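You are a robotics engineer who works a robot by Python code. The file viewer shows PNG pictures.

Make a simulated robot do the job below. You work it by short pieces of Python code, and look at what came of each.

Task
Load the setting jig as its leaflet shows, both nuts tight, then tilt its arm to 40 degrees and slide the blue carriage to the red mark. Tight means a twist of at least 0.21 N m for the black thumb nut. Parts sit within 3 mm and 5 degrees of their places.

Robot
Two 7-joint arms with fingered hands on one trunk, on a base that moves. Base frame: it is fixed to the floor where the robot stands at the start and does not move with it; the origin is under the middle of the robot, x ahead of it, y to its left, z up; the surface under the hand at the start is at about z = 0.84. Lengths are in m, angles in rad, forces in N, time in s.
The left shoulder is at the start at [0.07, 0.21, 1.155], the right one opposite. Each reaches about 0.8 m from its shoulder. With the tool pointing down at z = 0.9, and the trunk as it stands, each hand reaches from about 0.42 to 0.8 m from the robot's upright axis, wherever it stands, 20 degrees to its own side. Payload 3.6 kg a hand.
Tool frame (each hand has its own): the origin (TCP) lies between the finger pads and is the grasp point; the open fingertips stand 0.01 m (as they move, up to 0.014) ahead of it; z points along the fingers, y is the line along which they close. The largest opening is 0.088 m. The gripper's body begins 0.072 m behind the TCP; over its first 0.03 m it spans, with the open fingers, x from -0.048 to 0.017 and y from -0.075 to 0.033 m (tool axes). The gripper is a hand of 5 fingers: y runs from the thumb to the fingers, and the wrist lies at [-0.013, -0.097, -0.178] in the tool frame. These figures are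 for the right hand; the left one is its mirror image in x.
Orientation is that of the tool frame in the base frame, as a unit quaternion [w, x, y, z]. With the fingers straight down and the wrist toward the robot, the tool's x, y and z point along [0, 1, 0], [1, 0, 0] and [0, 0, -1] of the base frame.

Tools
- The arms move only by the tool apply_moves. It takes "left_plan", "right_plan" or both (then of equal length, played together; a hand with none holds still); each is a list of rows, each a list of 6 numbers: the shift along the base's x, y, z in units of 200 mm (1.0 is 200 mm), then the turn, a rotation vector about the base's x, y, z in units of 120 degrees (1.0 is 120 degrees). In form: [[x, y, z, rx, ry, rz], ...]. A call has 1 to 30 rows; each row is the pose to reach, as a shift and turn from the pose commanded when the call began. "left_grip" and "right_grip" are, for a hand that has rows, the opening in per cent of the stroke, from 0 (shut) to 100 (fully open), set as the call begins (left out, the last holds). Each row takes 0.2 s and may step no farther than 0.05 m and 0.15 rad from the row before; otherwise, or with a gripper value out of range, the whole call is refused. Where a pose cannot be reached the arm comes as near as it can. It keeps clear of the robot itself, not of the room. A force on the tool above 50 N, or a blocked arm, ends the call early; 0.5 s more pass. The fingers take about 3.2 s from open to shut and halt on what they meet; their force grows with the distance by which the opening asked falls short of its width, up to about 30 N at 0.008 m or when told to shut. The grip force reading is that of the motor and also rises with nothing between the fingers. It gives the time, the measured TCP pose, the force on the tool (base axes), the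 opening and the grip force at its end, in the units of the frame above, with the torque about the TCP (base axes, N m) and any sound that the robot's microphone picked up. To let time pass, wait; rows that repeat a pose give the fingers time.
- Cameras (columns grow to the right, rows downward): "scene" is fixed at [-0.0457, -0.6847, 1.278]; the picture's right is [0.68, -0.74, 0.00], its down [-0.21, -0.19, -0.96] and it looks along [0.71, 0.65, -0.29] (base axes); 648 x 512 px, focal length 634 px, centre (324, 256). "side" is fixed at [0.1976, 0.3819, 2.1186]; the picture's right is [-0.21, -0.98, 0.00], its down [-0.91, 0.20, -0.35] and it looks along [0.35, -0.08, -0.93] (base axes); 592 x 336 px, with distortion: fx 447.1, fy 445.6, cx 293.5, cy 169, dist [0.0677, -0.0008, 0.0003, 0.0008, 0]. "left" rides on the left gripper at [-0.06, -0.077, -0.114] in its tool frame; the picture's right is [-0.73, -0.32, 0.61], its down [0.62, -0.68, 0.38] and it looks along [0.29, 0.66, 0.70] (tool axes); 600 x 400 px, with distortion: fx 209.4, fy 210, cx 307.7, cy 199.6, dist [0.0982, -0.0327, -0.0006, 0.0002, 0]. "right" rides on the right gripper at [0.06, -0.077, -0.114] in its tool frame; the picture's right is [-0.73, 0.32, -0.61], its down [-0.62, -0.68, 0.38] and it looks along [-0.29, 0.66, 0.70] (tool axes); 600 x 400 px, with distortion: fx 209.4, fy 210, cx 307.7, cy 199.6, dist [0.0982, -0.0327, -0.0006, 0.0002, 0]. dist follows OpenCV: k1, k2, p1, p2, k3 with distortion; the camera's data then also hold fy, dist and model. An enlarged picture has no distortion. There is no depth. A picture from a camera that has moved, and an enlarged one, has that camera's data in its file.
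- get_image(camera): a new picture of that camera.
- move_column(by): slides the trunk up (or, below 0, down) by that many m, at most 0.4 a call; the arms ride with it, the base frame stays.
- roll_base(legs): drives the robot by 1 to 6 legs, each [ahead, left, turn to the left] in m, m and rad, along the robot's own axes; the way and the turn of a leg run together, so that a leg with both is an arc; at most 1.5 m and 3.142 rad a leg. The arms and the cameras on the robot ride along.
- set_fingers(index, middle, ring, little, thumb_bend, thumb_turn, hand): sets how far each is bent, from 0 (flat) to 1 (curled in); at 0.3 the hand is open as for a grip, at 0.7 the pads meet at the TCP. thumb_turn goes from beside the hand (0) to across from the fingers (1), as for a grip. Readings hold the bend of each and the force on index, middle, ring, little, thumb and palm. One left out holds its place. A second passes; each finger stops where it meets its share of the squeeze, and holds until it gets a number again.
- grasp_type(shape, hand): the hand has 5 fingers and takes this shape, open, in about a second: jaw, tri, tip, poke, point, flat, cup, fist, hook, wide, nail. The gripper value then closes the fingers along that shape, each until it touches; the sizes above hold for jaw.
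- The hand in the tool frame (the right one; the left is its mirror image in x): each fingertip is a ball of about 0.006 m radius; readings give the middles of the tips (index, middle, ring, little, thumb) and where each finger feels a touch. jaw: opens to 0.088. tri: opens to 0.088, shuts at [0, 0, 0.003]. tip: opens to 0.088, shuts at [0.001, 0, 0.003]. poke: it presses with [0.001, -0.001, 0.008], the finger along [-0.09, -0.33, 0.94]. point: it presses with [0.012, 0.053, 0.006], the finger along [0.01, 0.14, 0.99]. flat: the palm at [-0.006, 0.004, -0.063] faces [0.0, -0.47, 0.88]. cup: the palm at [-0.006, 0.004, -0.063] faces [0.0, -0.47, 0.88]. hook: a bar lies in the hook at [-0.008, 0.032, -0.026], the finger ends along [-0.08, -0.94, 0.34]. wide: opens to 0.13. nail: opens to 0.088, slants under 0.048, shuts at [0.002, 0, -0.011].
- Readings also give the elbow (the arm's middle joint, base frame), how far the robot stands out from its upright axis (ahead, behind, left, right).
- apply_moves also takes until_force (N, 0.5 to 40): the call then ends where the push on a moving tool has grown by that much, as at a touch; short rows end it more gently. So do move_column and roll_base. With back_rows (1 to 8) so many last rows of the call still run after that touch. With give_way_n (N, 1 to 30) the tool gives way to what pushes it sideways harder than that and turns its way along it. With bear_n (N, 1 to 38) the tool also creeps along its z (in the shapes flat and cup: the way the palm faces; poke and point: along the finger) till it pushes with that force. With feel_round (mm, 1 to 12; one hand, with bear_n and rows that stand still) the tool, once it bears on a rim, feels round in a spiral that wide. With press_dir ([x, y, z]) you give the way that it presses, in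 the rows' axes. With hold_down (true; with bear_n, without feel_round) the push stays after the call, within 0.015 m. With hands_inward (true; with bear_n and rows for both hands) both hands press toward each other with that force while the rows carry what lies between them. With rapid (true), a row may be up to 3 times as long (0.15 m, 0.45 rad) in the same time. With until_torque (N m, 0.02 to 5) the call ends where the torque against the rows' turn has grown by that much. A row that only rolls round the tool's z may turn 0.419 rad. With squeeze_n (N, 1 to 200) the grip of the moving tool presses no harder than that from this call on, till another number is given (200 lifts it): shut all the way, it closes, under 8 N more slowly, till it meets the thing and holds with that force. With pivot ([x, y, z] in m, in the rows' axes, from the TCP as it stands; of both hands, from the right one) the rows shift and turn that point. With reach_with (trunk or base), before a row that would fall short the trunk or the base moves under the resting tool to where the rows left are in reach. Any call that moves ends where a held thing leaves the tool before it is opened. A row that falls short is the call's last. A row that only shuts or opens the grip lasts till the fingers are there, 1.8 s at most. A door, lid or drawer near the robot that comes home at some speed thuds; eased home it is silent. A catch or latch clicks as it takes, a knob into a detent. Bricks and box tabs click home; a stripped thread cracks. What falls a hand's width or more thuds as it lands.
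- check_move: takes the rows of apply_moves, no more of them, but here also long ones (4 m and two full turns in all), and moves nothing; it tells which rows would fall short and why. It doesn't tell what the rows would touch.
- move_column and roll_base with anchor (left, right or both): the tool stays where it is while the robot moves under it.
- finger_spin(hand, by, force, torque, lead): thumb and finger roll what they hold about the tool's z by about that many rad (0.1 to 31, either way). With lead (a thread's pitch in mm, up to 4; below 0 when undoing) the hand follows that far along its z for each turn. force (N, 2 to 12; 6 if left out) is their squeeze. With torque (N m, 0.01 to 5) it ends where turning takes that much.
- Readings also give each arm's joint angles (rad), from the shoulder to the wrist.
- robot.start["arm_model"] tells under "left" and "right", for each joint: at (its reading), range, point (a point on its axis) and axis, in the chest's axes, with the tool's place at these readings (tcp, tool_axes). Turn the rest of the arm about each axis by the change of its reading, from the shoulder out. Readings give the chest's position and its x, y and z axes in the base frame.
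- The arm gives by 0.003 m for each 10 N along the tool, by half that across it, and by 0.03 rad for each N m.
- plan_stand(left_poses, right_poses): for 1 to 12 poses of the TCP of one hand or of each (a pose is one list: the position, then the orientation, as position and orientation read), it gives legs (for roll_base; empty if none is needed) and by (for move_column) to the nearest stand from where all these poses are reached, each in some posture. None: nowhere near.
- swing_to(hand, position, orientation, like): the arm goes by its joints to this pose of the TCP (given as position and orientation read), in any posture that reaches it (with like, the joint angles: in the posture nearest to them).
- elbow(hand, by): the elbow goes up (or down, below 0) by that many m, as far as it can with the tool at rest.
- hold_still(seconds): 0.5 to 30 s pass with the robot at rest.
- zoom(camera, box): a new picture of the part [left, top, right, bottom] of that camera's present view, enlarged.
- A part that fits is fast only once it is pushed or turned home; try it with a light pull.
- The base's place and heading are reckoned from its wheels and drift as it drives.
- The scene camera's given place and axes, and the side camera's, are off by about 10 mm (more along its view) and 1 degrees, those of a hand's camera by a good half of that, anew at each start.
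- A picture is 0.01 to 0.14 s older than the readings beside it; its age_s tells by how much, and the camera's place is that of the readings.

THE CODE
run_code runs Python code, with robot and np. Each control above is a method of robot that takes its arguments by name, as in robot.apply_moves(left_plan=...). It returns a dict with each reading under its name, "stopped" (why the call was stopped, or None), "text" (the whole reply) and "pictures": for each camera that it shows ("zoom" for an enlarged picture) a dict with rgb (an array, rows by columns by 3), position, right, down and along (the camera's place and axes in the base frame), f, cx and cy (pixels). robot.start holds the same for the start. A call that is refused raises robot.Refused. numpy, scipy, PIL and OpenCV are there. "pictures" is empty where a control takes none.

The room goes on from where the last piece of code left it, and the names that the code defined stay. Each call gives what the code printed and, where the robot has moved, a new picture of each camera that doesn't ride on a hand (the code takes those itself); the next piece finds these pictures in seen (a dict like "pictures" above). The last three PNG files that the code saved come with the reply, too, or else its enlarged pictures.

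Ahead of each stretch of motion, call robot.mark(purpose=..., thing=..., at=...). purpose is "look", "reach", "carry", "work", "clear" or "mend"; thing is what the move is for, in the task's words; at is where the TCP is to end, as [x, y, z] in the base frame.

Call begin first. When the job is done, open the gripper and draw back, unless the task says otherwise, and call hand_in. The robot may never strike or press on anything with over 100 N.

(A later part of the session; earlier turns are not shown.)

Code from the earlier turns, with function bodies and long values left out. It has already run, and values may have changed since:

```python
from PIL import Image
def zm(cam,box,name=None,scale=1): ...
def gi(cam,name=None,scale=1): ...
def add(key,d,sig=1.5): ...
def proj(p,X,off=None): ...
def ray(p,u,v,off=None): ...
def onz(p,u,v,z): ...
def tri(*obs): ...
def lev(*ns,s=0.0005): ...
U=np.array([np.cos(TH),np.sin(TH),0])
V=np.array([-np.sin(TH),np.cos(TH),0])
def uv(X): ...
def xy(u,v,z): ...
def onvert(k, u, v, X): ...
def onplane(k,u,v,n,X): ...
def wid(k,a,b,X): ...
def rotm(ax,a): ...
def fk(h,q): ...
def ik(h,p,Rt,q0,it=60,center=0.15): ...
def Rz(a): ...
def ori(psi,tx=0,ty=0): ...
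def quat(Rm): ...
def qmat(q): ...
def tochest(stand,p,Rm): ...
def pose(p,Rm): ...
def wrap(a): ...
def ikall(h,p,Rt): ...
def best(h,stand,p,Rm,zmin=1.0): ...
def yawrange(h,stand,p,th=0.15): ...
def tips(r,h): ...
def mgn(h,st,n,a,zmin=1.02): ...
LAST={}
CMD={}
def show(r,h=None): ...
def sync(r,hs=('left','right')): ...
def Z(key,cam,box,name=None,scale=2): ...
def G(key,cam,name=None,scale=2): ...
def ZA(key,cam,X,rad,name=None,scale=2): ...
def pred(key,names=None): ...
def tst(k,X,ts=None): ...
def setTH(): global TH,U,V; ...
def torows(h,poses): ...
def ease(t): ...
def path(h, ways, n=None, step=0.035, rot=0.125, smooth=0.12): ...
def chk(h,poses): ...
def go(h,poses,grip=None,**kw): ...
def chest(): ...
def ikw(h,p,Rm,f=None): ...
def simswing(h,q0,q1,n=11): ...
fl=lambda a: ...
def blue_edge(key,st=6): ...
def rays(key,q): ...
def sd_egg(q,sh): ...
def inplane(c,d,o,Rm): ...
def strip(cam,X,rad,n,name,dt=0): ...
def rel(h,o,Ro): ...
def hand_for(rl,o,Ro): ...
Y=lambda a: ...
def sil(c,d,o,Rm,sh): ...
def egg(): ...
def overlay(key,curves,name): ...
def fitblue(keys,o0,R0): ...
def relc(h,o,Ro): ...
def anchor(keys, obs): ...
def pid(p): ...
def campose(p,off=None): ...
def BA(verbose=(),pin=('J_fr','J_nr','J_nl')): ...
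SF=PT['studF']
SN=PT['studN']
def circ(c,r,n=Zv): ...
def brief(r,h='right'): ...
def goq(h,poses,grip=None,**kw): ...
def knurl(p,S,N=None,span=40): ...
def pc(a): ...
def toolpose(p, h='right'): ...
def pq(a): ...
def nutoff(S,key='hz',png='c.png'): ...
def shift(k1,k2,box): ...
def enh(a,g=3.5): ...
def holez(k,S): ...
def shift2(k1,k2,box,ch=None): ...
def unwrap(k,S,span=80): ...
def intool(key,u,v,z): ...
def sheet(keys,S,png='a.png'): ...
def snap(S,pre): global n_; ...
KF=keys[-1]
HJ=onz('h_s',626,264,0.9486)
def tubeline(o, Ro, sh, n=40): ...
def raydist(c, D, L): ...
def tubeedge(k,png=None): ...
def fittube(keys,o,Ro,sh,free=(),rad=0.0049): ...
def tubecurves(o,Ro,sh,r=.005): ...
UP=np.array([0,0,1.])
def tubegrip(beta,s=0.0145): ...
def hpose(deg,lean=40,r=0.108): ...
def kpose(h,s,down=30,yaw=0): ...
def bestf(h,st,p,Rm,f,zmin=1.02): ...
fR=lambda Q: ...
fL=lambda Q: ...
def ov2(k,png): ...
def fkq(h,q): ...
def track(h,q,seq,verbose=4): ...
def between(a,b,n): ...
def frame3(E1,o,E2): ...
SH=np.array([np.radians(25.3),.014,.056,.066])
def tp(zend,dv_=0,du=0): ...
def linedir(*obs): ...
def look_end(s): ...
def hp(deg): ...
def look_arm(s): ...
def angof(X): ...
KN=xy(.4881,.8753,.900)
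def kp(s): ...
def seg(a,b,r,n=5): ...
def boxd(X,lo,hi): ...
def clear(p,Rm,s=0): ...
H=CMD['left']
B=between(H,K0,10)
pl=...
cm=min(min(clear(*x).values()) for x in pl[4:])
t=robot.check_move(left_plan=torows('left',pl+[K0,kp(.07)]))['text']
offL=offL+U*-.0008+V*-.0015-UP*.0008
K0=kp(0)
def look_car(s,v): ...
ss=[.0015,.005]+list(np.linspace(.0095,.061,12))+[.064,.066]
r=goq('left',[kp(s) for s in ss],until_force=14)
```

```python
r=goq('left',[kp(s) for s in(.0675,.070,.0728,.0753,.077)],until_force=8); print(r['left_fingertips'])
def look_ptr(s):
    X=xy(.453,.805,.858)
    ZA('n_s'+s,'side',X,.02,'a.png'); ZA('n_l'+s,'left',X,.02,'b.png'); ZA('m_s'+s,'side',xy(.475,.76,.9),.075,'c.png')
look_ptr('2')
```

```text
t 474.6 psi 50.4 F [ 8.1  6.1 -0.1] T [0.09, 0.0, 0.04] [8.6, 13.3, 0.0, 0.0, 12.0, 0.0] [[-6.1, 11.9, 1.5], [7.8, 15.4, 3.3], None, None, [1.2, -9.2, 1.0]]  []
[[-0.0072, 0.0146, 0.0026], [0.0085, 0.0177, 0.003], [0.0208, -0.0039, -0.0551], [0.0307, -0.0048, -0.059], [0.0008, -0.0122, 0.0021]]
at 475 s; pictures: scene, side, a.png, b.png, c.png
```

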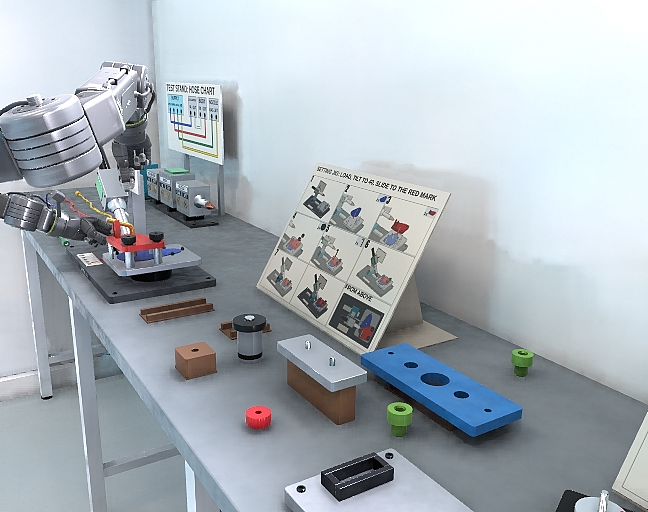

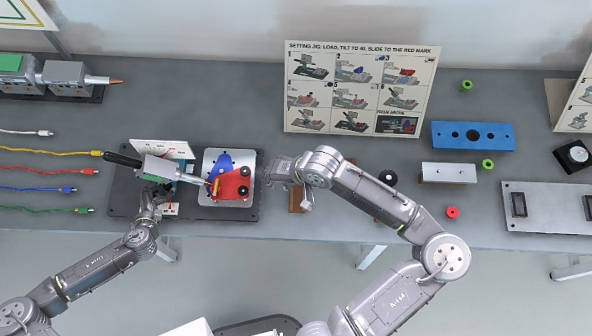

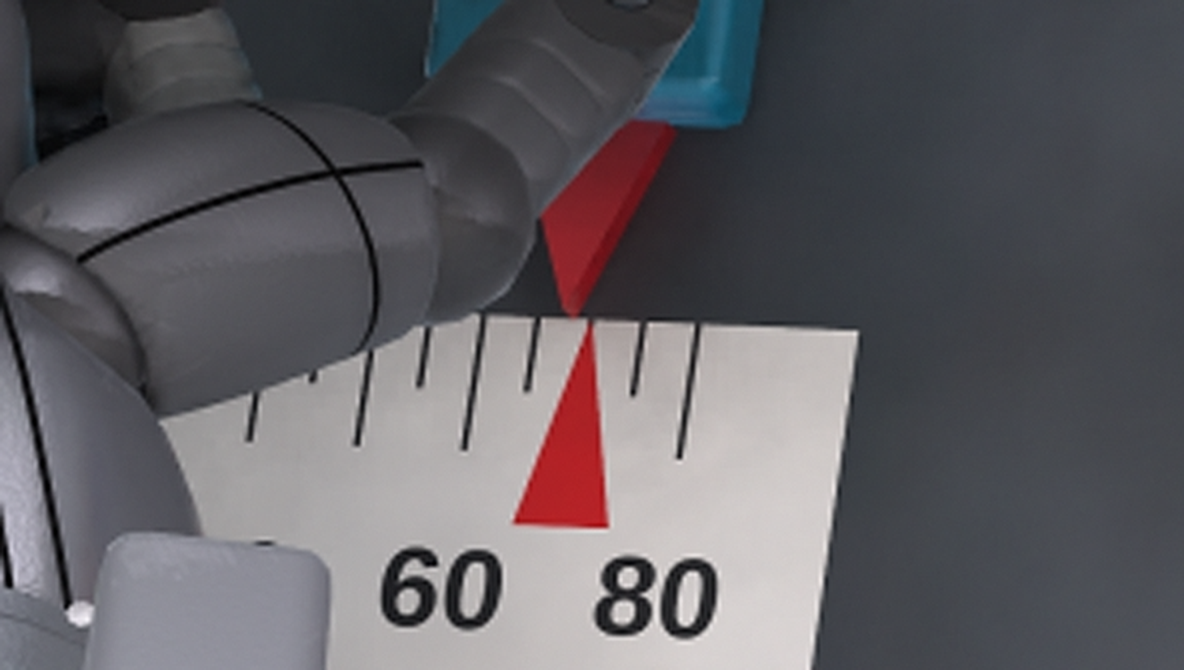

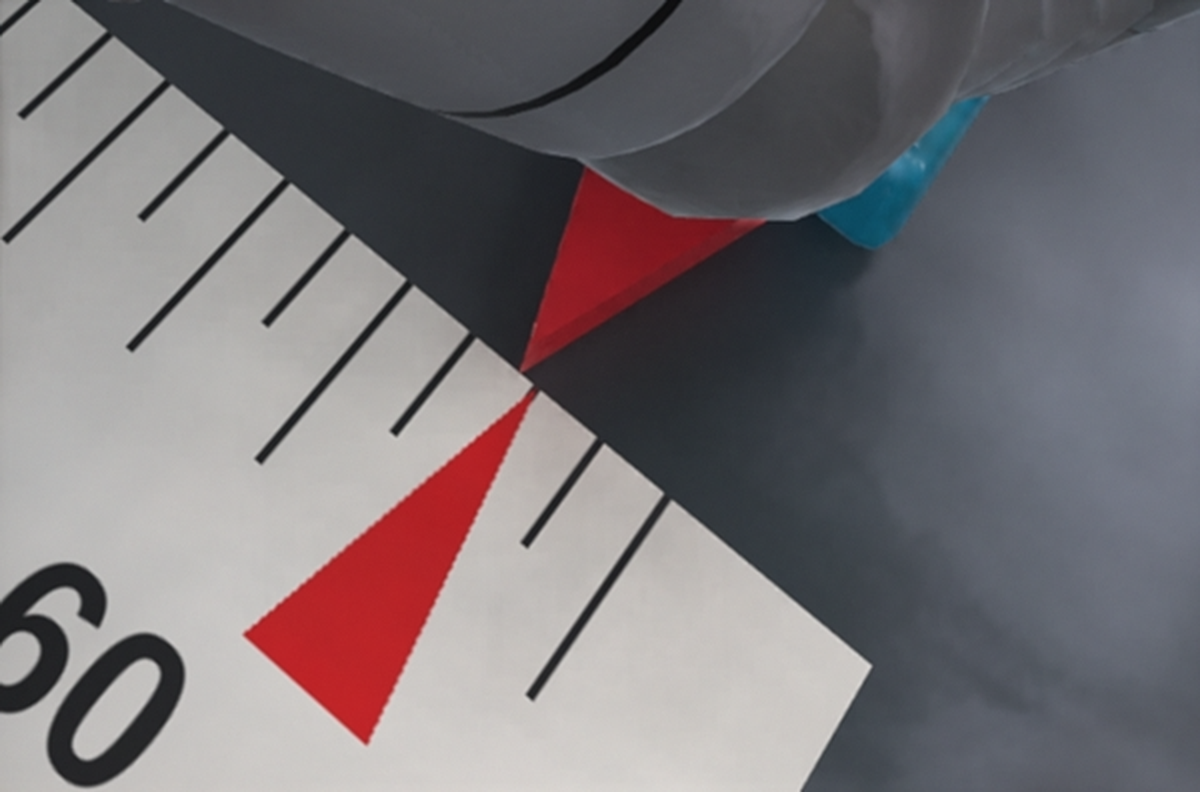

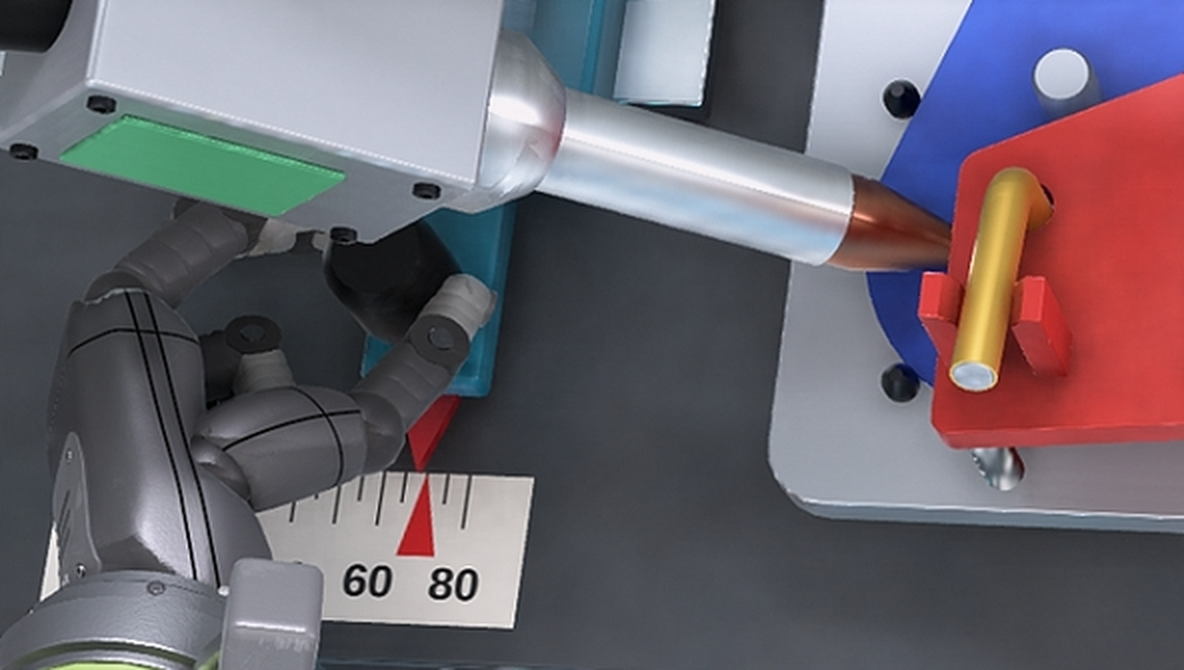

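```python
r=goq('left',[kp(s) for s in(.0777,.0783)])
look_ptr('3')
```

```text
t 475.4 psi 50.3 F [ 6.7  6.4 -0.4] T [0.03, -0.02, 0.02] [8.1, 13.0, 0.0, 0.0, 12.1, 0.0] [[-6.0, 11.9, 1.5], [8.5, 15.2, 2.8], None, None, [0.9, -9.1, 0.7]]  []
at 475 s; pictures: scene, side, a.png, b.png, c.png
```

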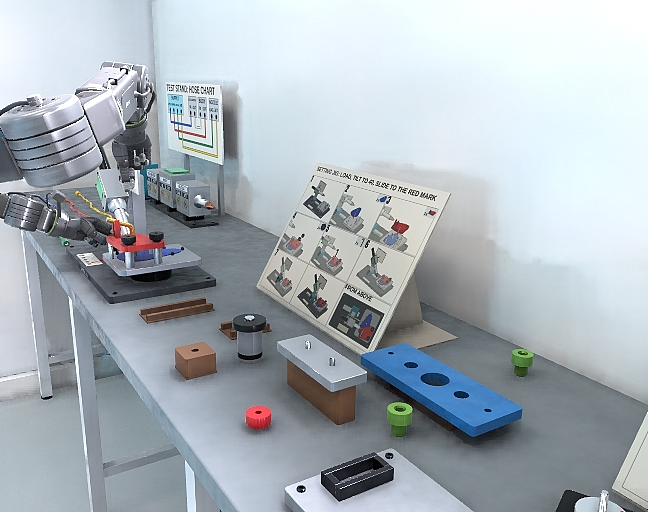

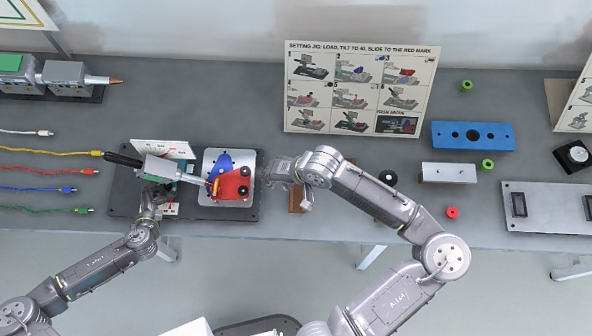

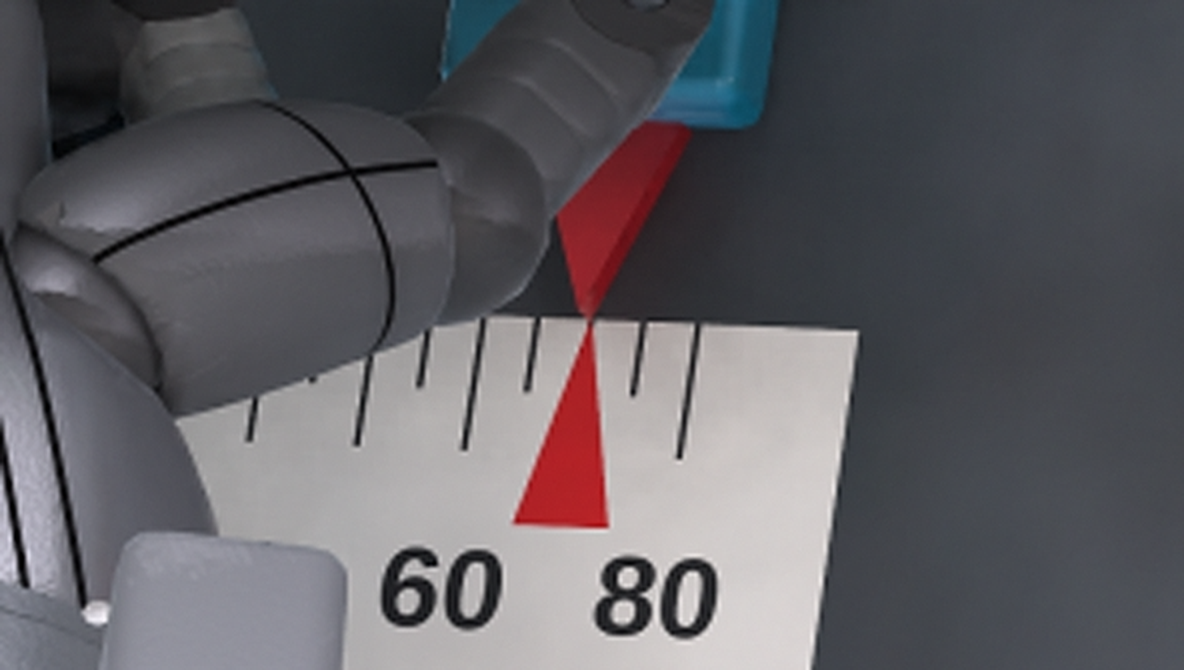

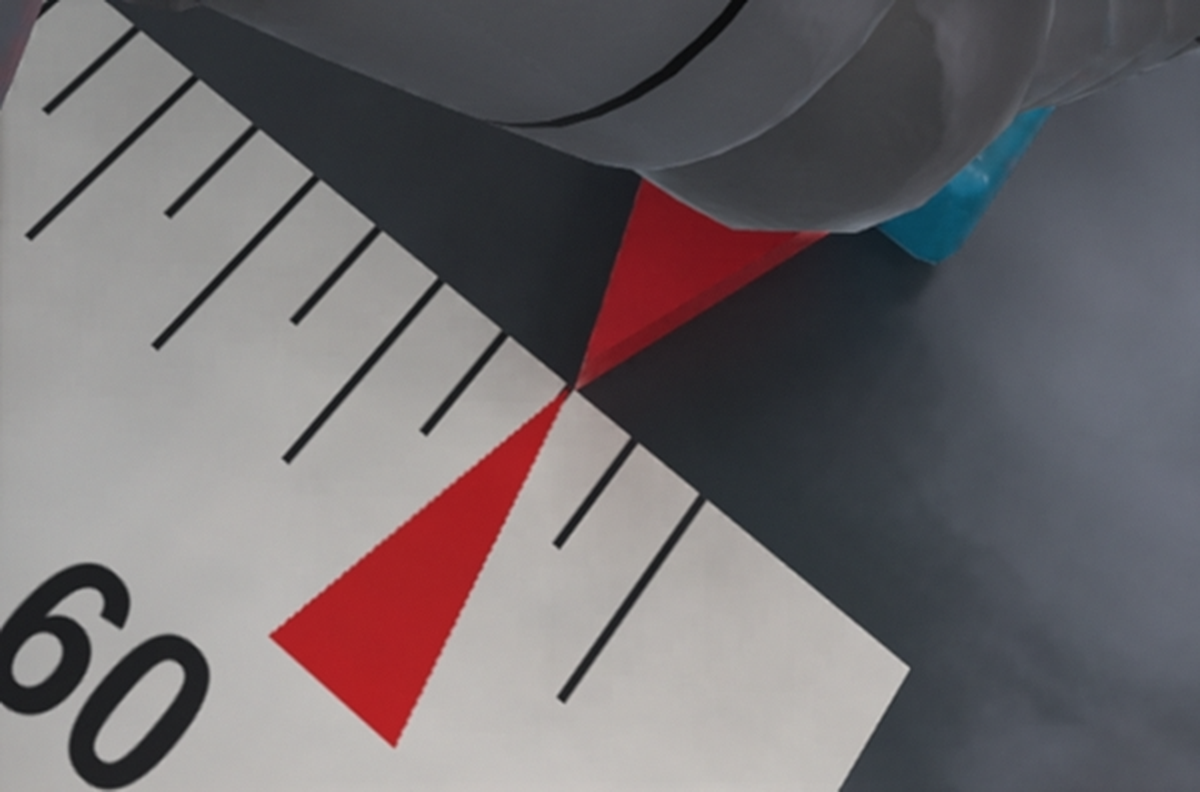

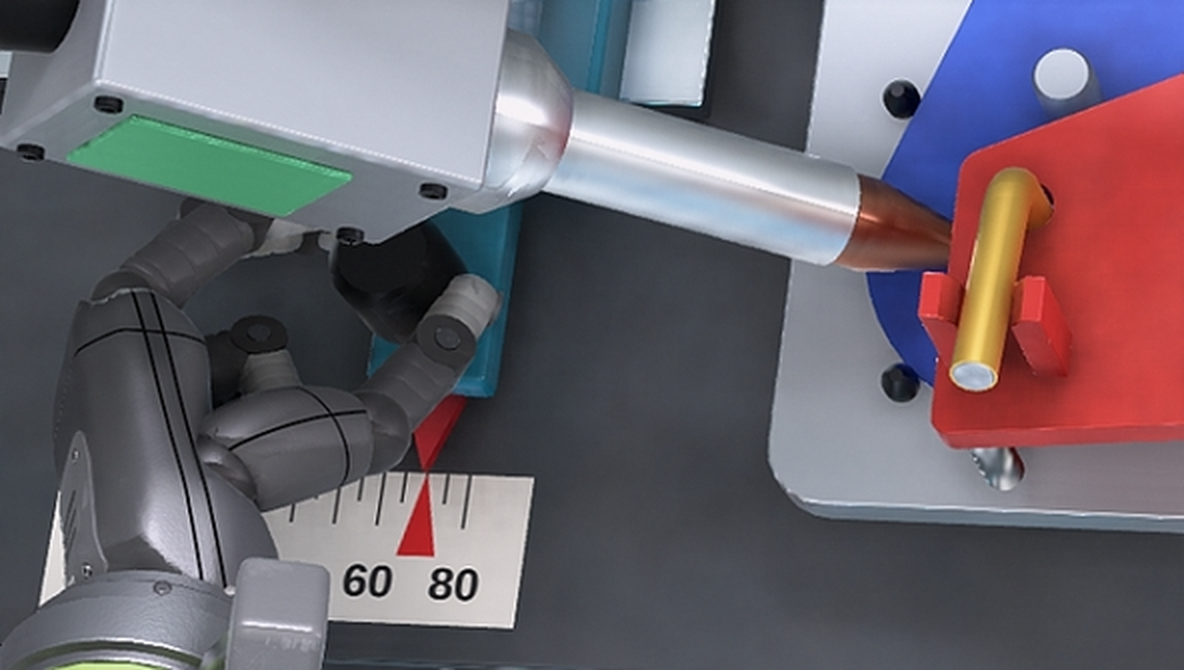

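```python
K1=kp(.071)
robot.mark(purpose='clear',thing='blue carriage',at=fl(xy(.37,.95,1.0)))
r=go('left',[kp(.0755),kp(.073),kp(.0715),K1]+[(K1[0]-K1[1][:,2]*d,K1[1]) for d in(.003,.012,.026,.045)],grip=48)
pl_=path('left',[(K1[0]-K1[1][:,2]*.09,K1[1]),(xy(.37,.96,1.01),K1[1])],n=9)
pr_=path('right',[(xy(.40,.40,1.12),ori(62))],n=9)
t=robot.check_move(right_plan=torows('right',pr_),left_plan=torows('left',pl_))['text']; print(t); print([min(clear(*x,.07).values()) for x in pl_])
if 'every row' in t:
    r=robot.apply_moves(right_plan=torows('right',pr_),left_plan=torows('left',pl_),left_grip=90,right_grip=90); show(r,'left'); show(r,'right'); sync(r)
ZA('z_s','side',xy(.453,.805,.858),.02,'a.png'); ZA('z_d','side',xy(.524,.77,1.07),.025,'b.png'); ZA('z_j','side',xy(.5,.72,.95),.12,'c.png');
```

```text
t 477.5 stopped: None
left uvz [0.4587 0.8315 0.9231] psi 50.1 z [ 0.6507 -0.5437 -0.5301] F [-0.  -0.3  0.4] T [-0.01 -0.01 -0.03] gap 0.0427 gf 0.0 [0.0, 0.1, 0.0, 0.1, 0.0, 0.0]
  q [1.115, 0.965, -1.541, 2.072, 0.019, -0.897, 2.655]
  | left joints allow a turn about the tool's z of: [0.873, -1.396]
  err mm [-0.3  2.  -2. ]
every row is in reach
left fingertips at the last pose, as now bent (base frame): [[0.636, 0.841, 1.013], [0.632, 0.847, 1.001], [0.577, 0.869, 1.015], [0.571, 0.876, 1.01], [0.589, 0.812, 1.007]]
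right fingertips at the last pose, as now bent (base frame): [[0.496, 0.296, 1.115], [0.507, 0.286, 1.116], [0.502, 0.262, 1.165], [0.508, 0.254, 1.171], [0.48, 0.269, 1.116]]
[0.042, 0.056, 0.069, 0.076, 0.084, 0.096, 0.112, 0.123, 0.128]
t 479.8 stopped: None
left uvz [0.3703 0.963  1.0079] psi 50.1 z [ 0.6507 -0.5437 -0.5301] F [ 0.1 -0.4  0. ] T [0.   0.03 0.02] gap 0.0805 gf 0.1 [0.0, 0.0, 0.0, 0.0, 0.0, 0.0]
  q [1.218, 1.538, -1.447, 2.25, 0.426, -0.539, 2.351]
  | left joints allow a turn about the tool's z of: [0.349, -2.618]
  | right joints allow a turn about the tool's z of: [0.698, -0.524]
t 479.8 stopped: None
right uvz [0.399  0.4003 1.1198] psi 61.9 z [-0.0022 -0.0018 -1.    ] F [-0.3 -0.2  0.9] T [ 0.03 -0.    0.01] gap 0.0803 gf 0.1 [0.0, 0.0, 0.1, 0.0, 0.0, 0.0]
  q [2.084, 1.48, -1.595, 2.154, 1.944, -1.304, -0.084]
  | left joints allow a turn about the tool's z of: [0.349, -2.618]
  | right joints allow a turn about the tool's z of: [0.698, -0.524]
at 480 s; pictures: scene, side, a.png, b.png, c.png
```

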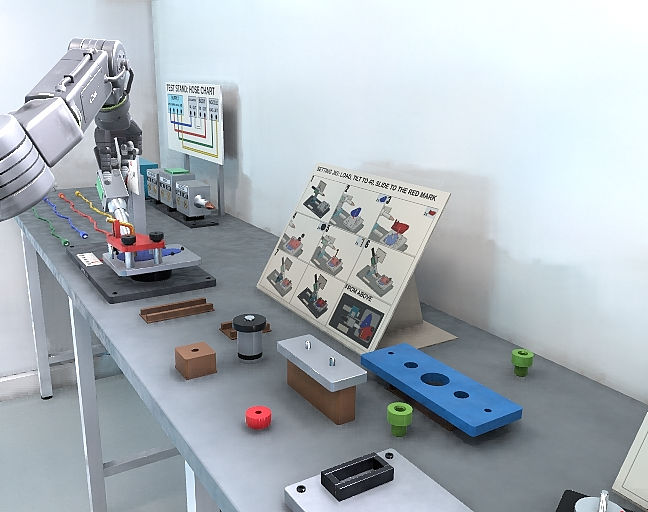

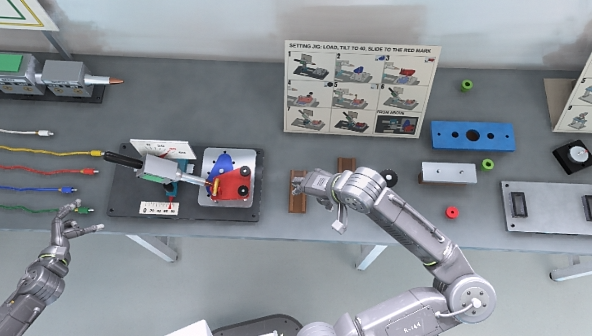

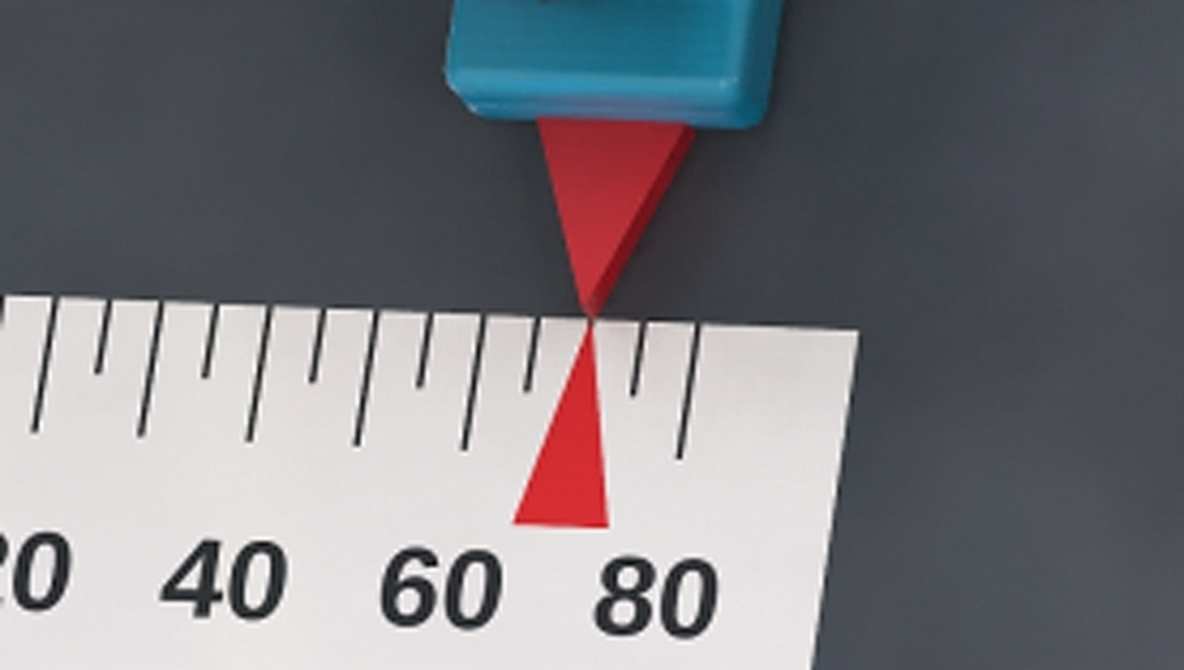

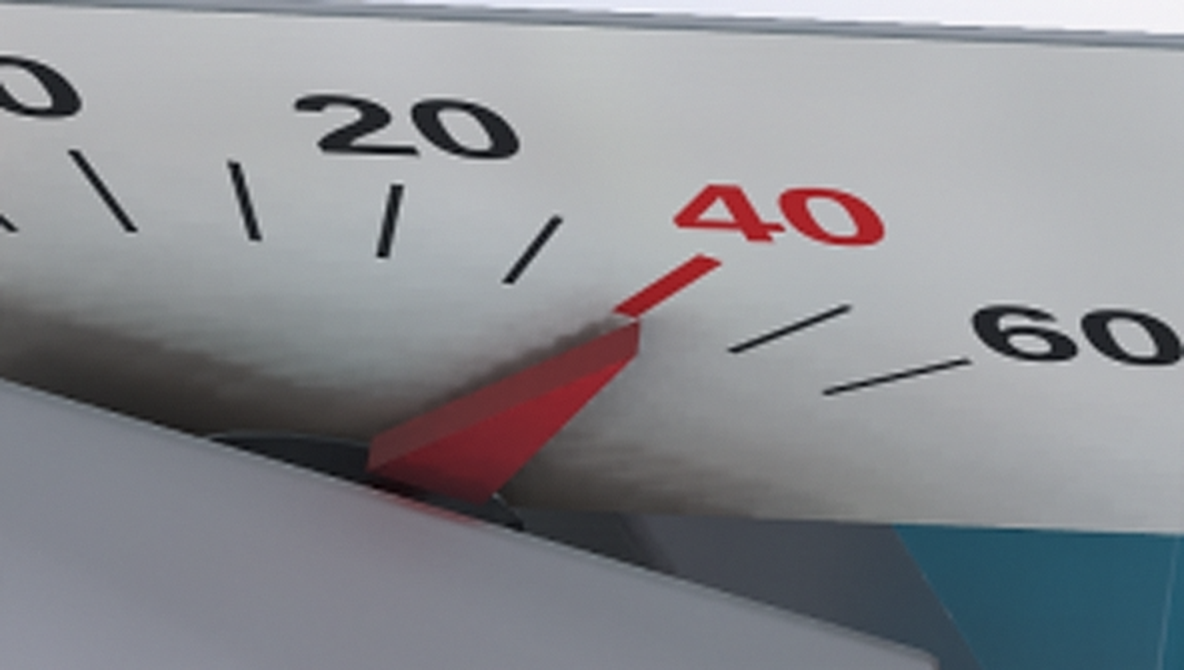

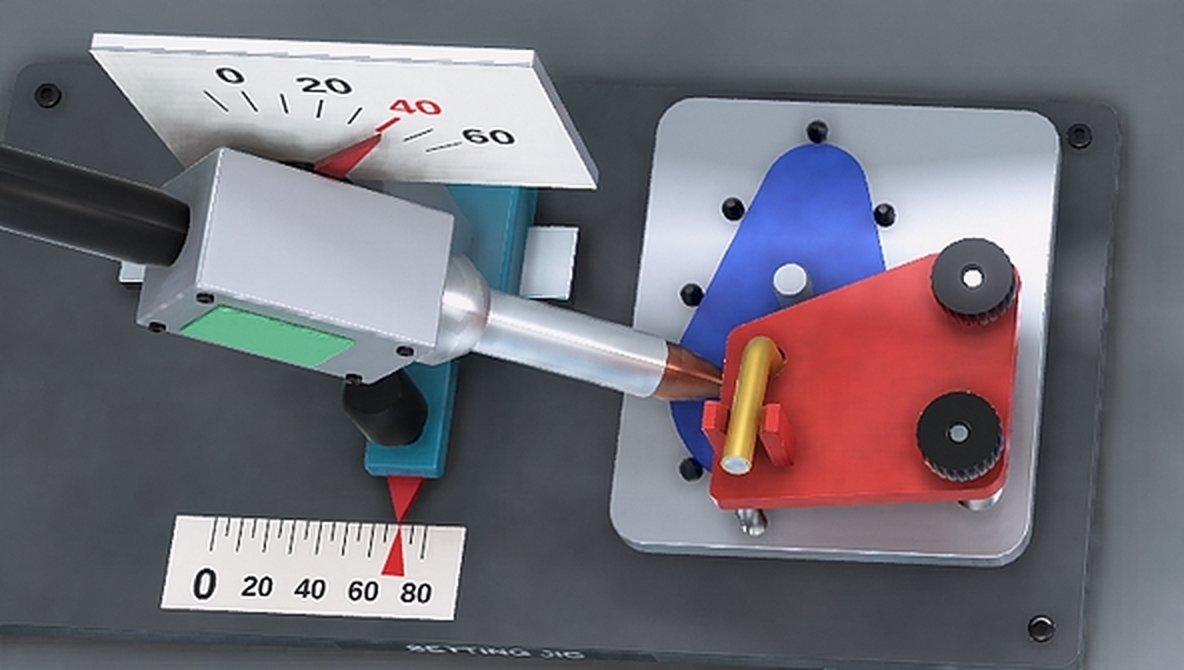

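```python
ZA('zf','scene',SF+[0,0,.005],0.03); ZA('zn','scene',SN+[0,0,.005],0.035)
im=np.vstack([unwrap(k,SF) for k in('ff8',KF,'zf')]+[unwrap(k,SN) for k in('kn7','kn12','zn')]); Image.fromarray(im).save('a.png')
ZA('z_c','scene',HJ,.065,'b.png'); ZA('z_l','left',xy(.5,.76,1.0),.13,'c.png')
E2=tri(('z_j',736,465),('z_c',199,248)); nom=np.r_[HJ[:2],.9025+.066]-U*.056*np.cos(SH[0])+UP*.056*np.sin(SH[0]); print('tube arm end - nominal',uv(E2-nom))
print(holez('zf',SF),holez('zn',SN))
```

```text
tube arm end - nominal [-0.0013 -0.0004 -0.0036]
(np.float64(-0.026), np.float64(-0.074)) (np.float64(-0.114), np.float64(-0.092))
at 480 s; pictures: a.png, b.png, c.png
```

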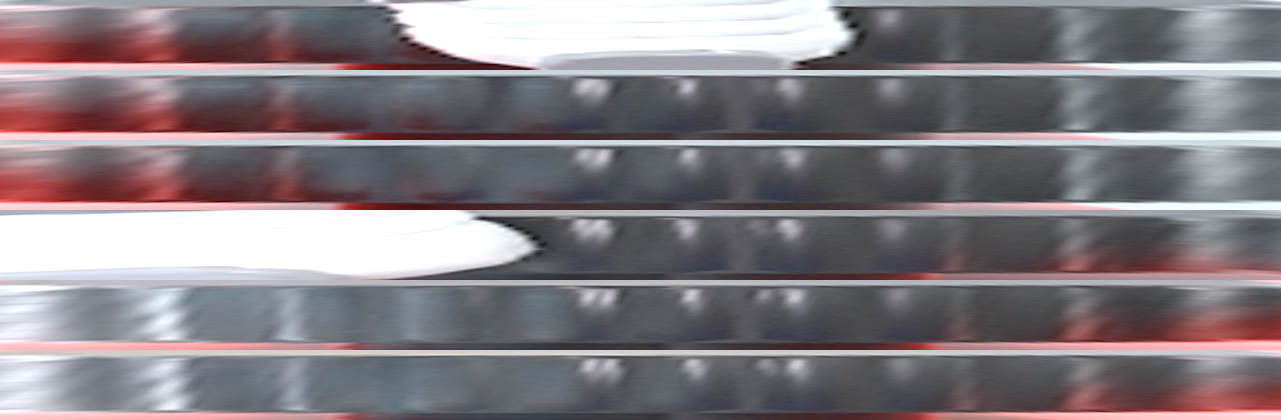

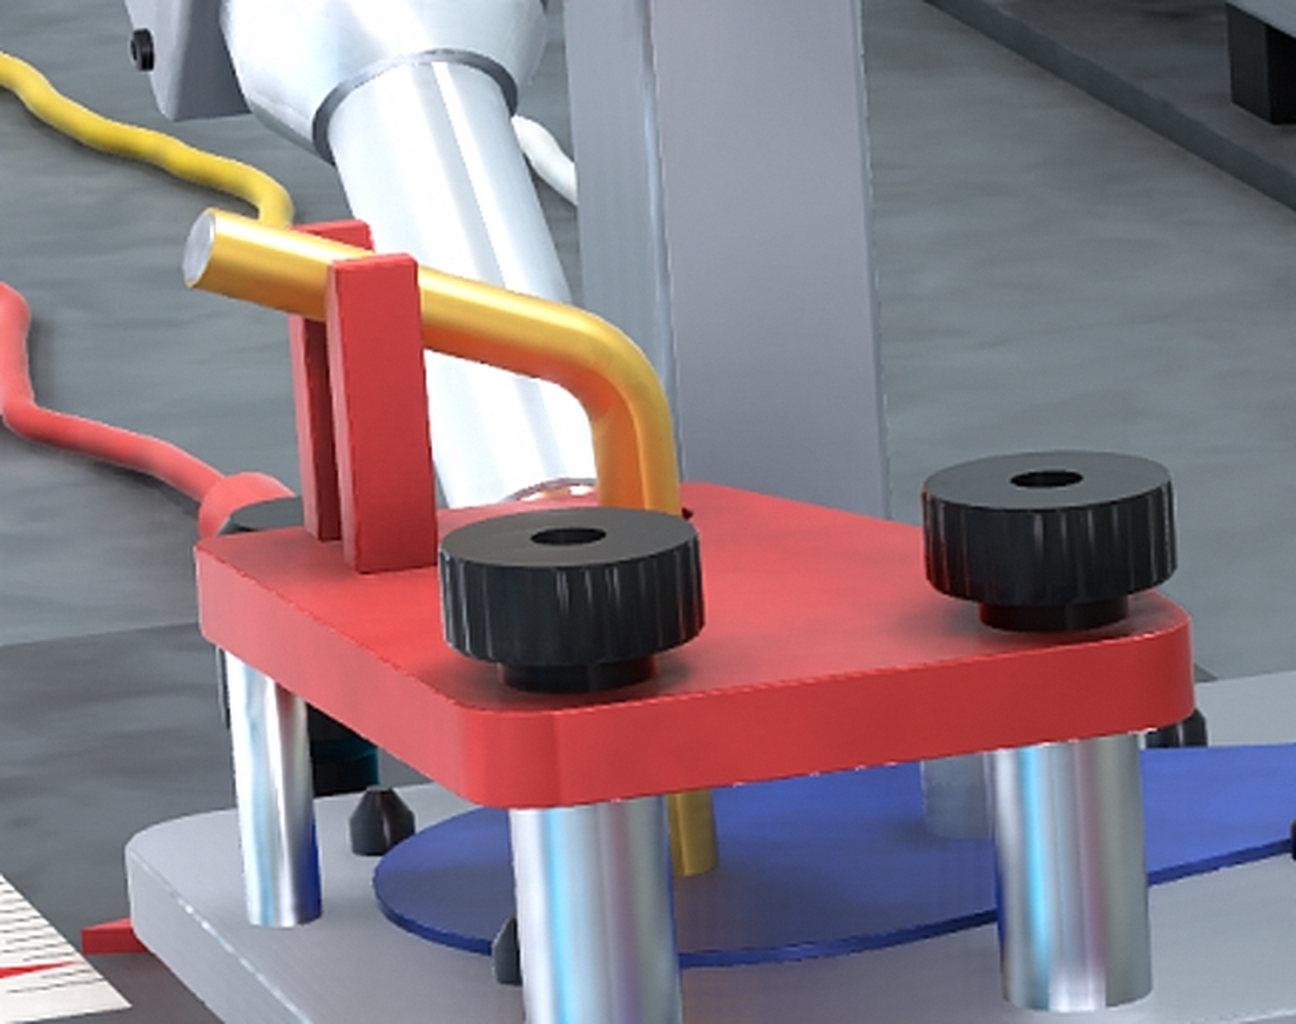

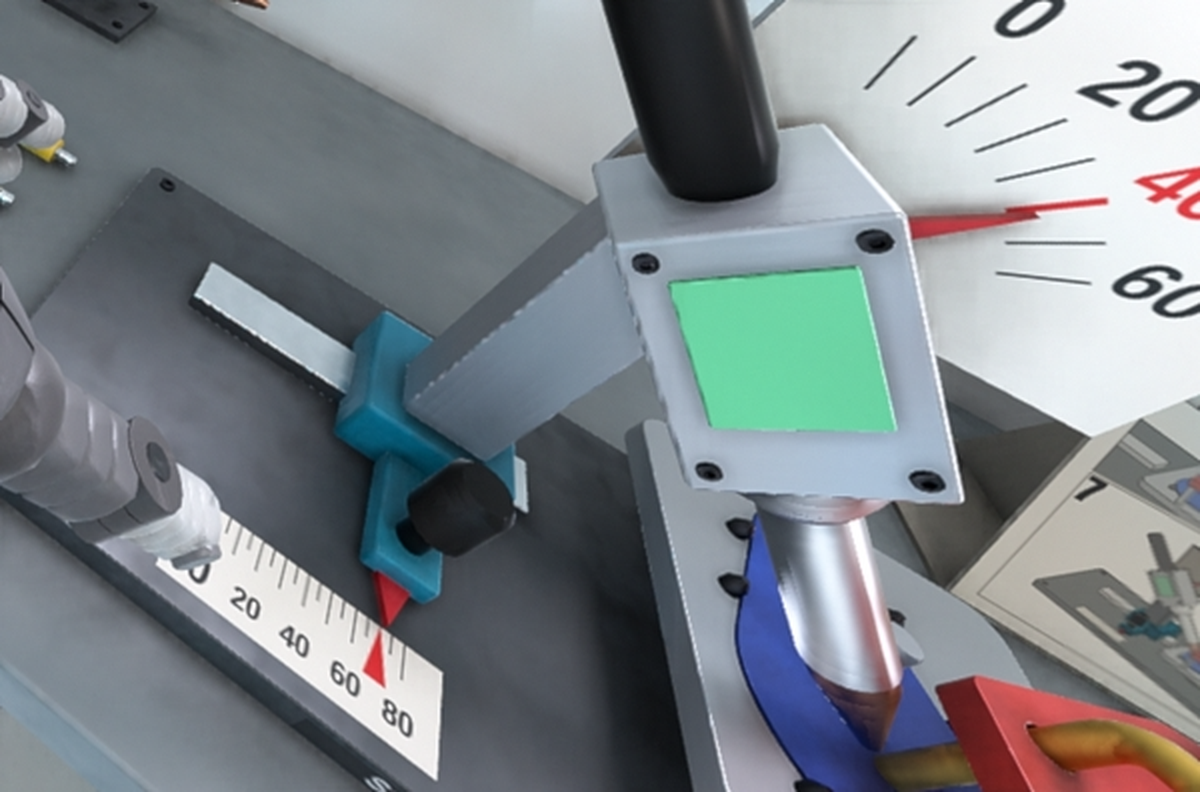

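Request:
hand_in()

```text
Handed in.
```

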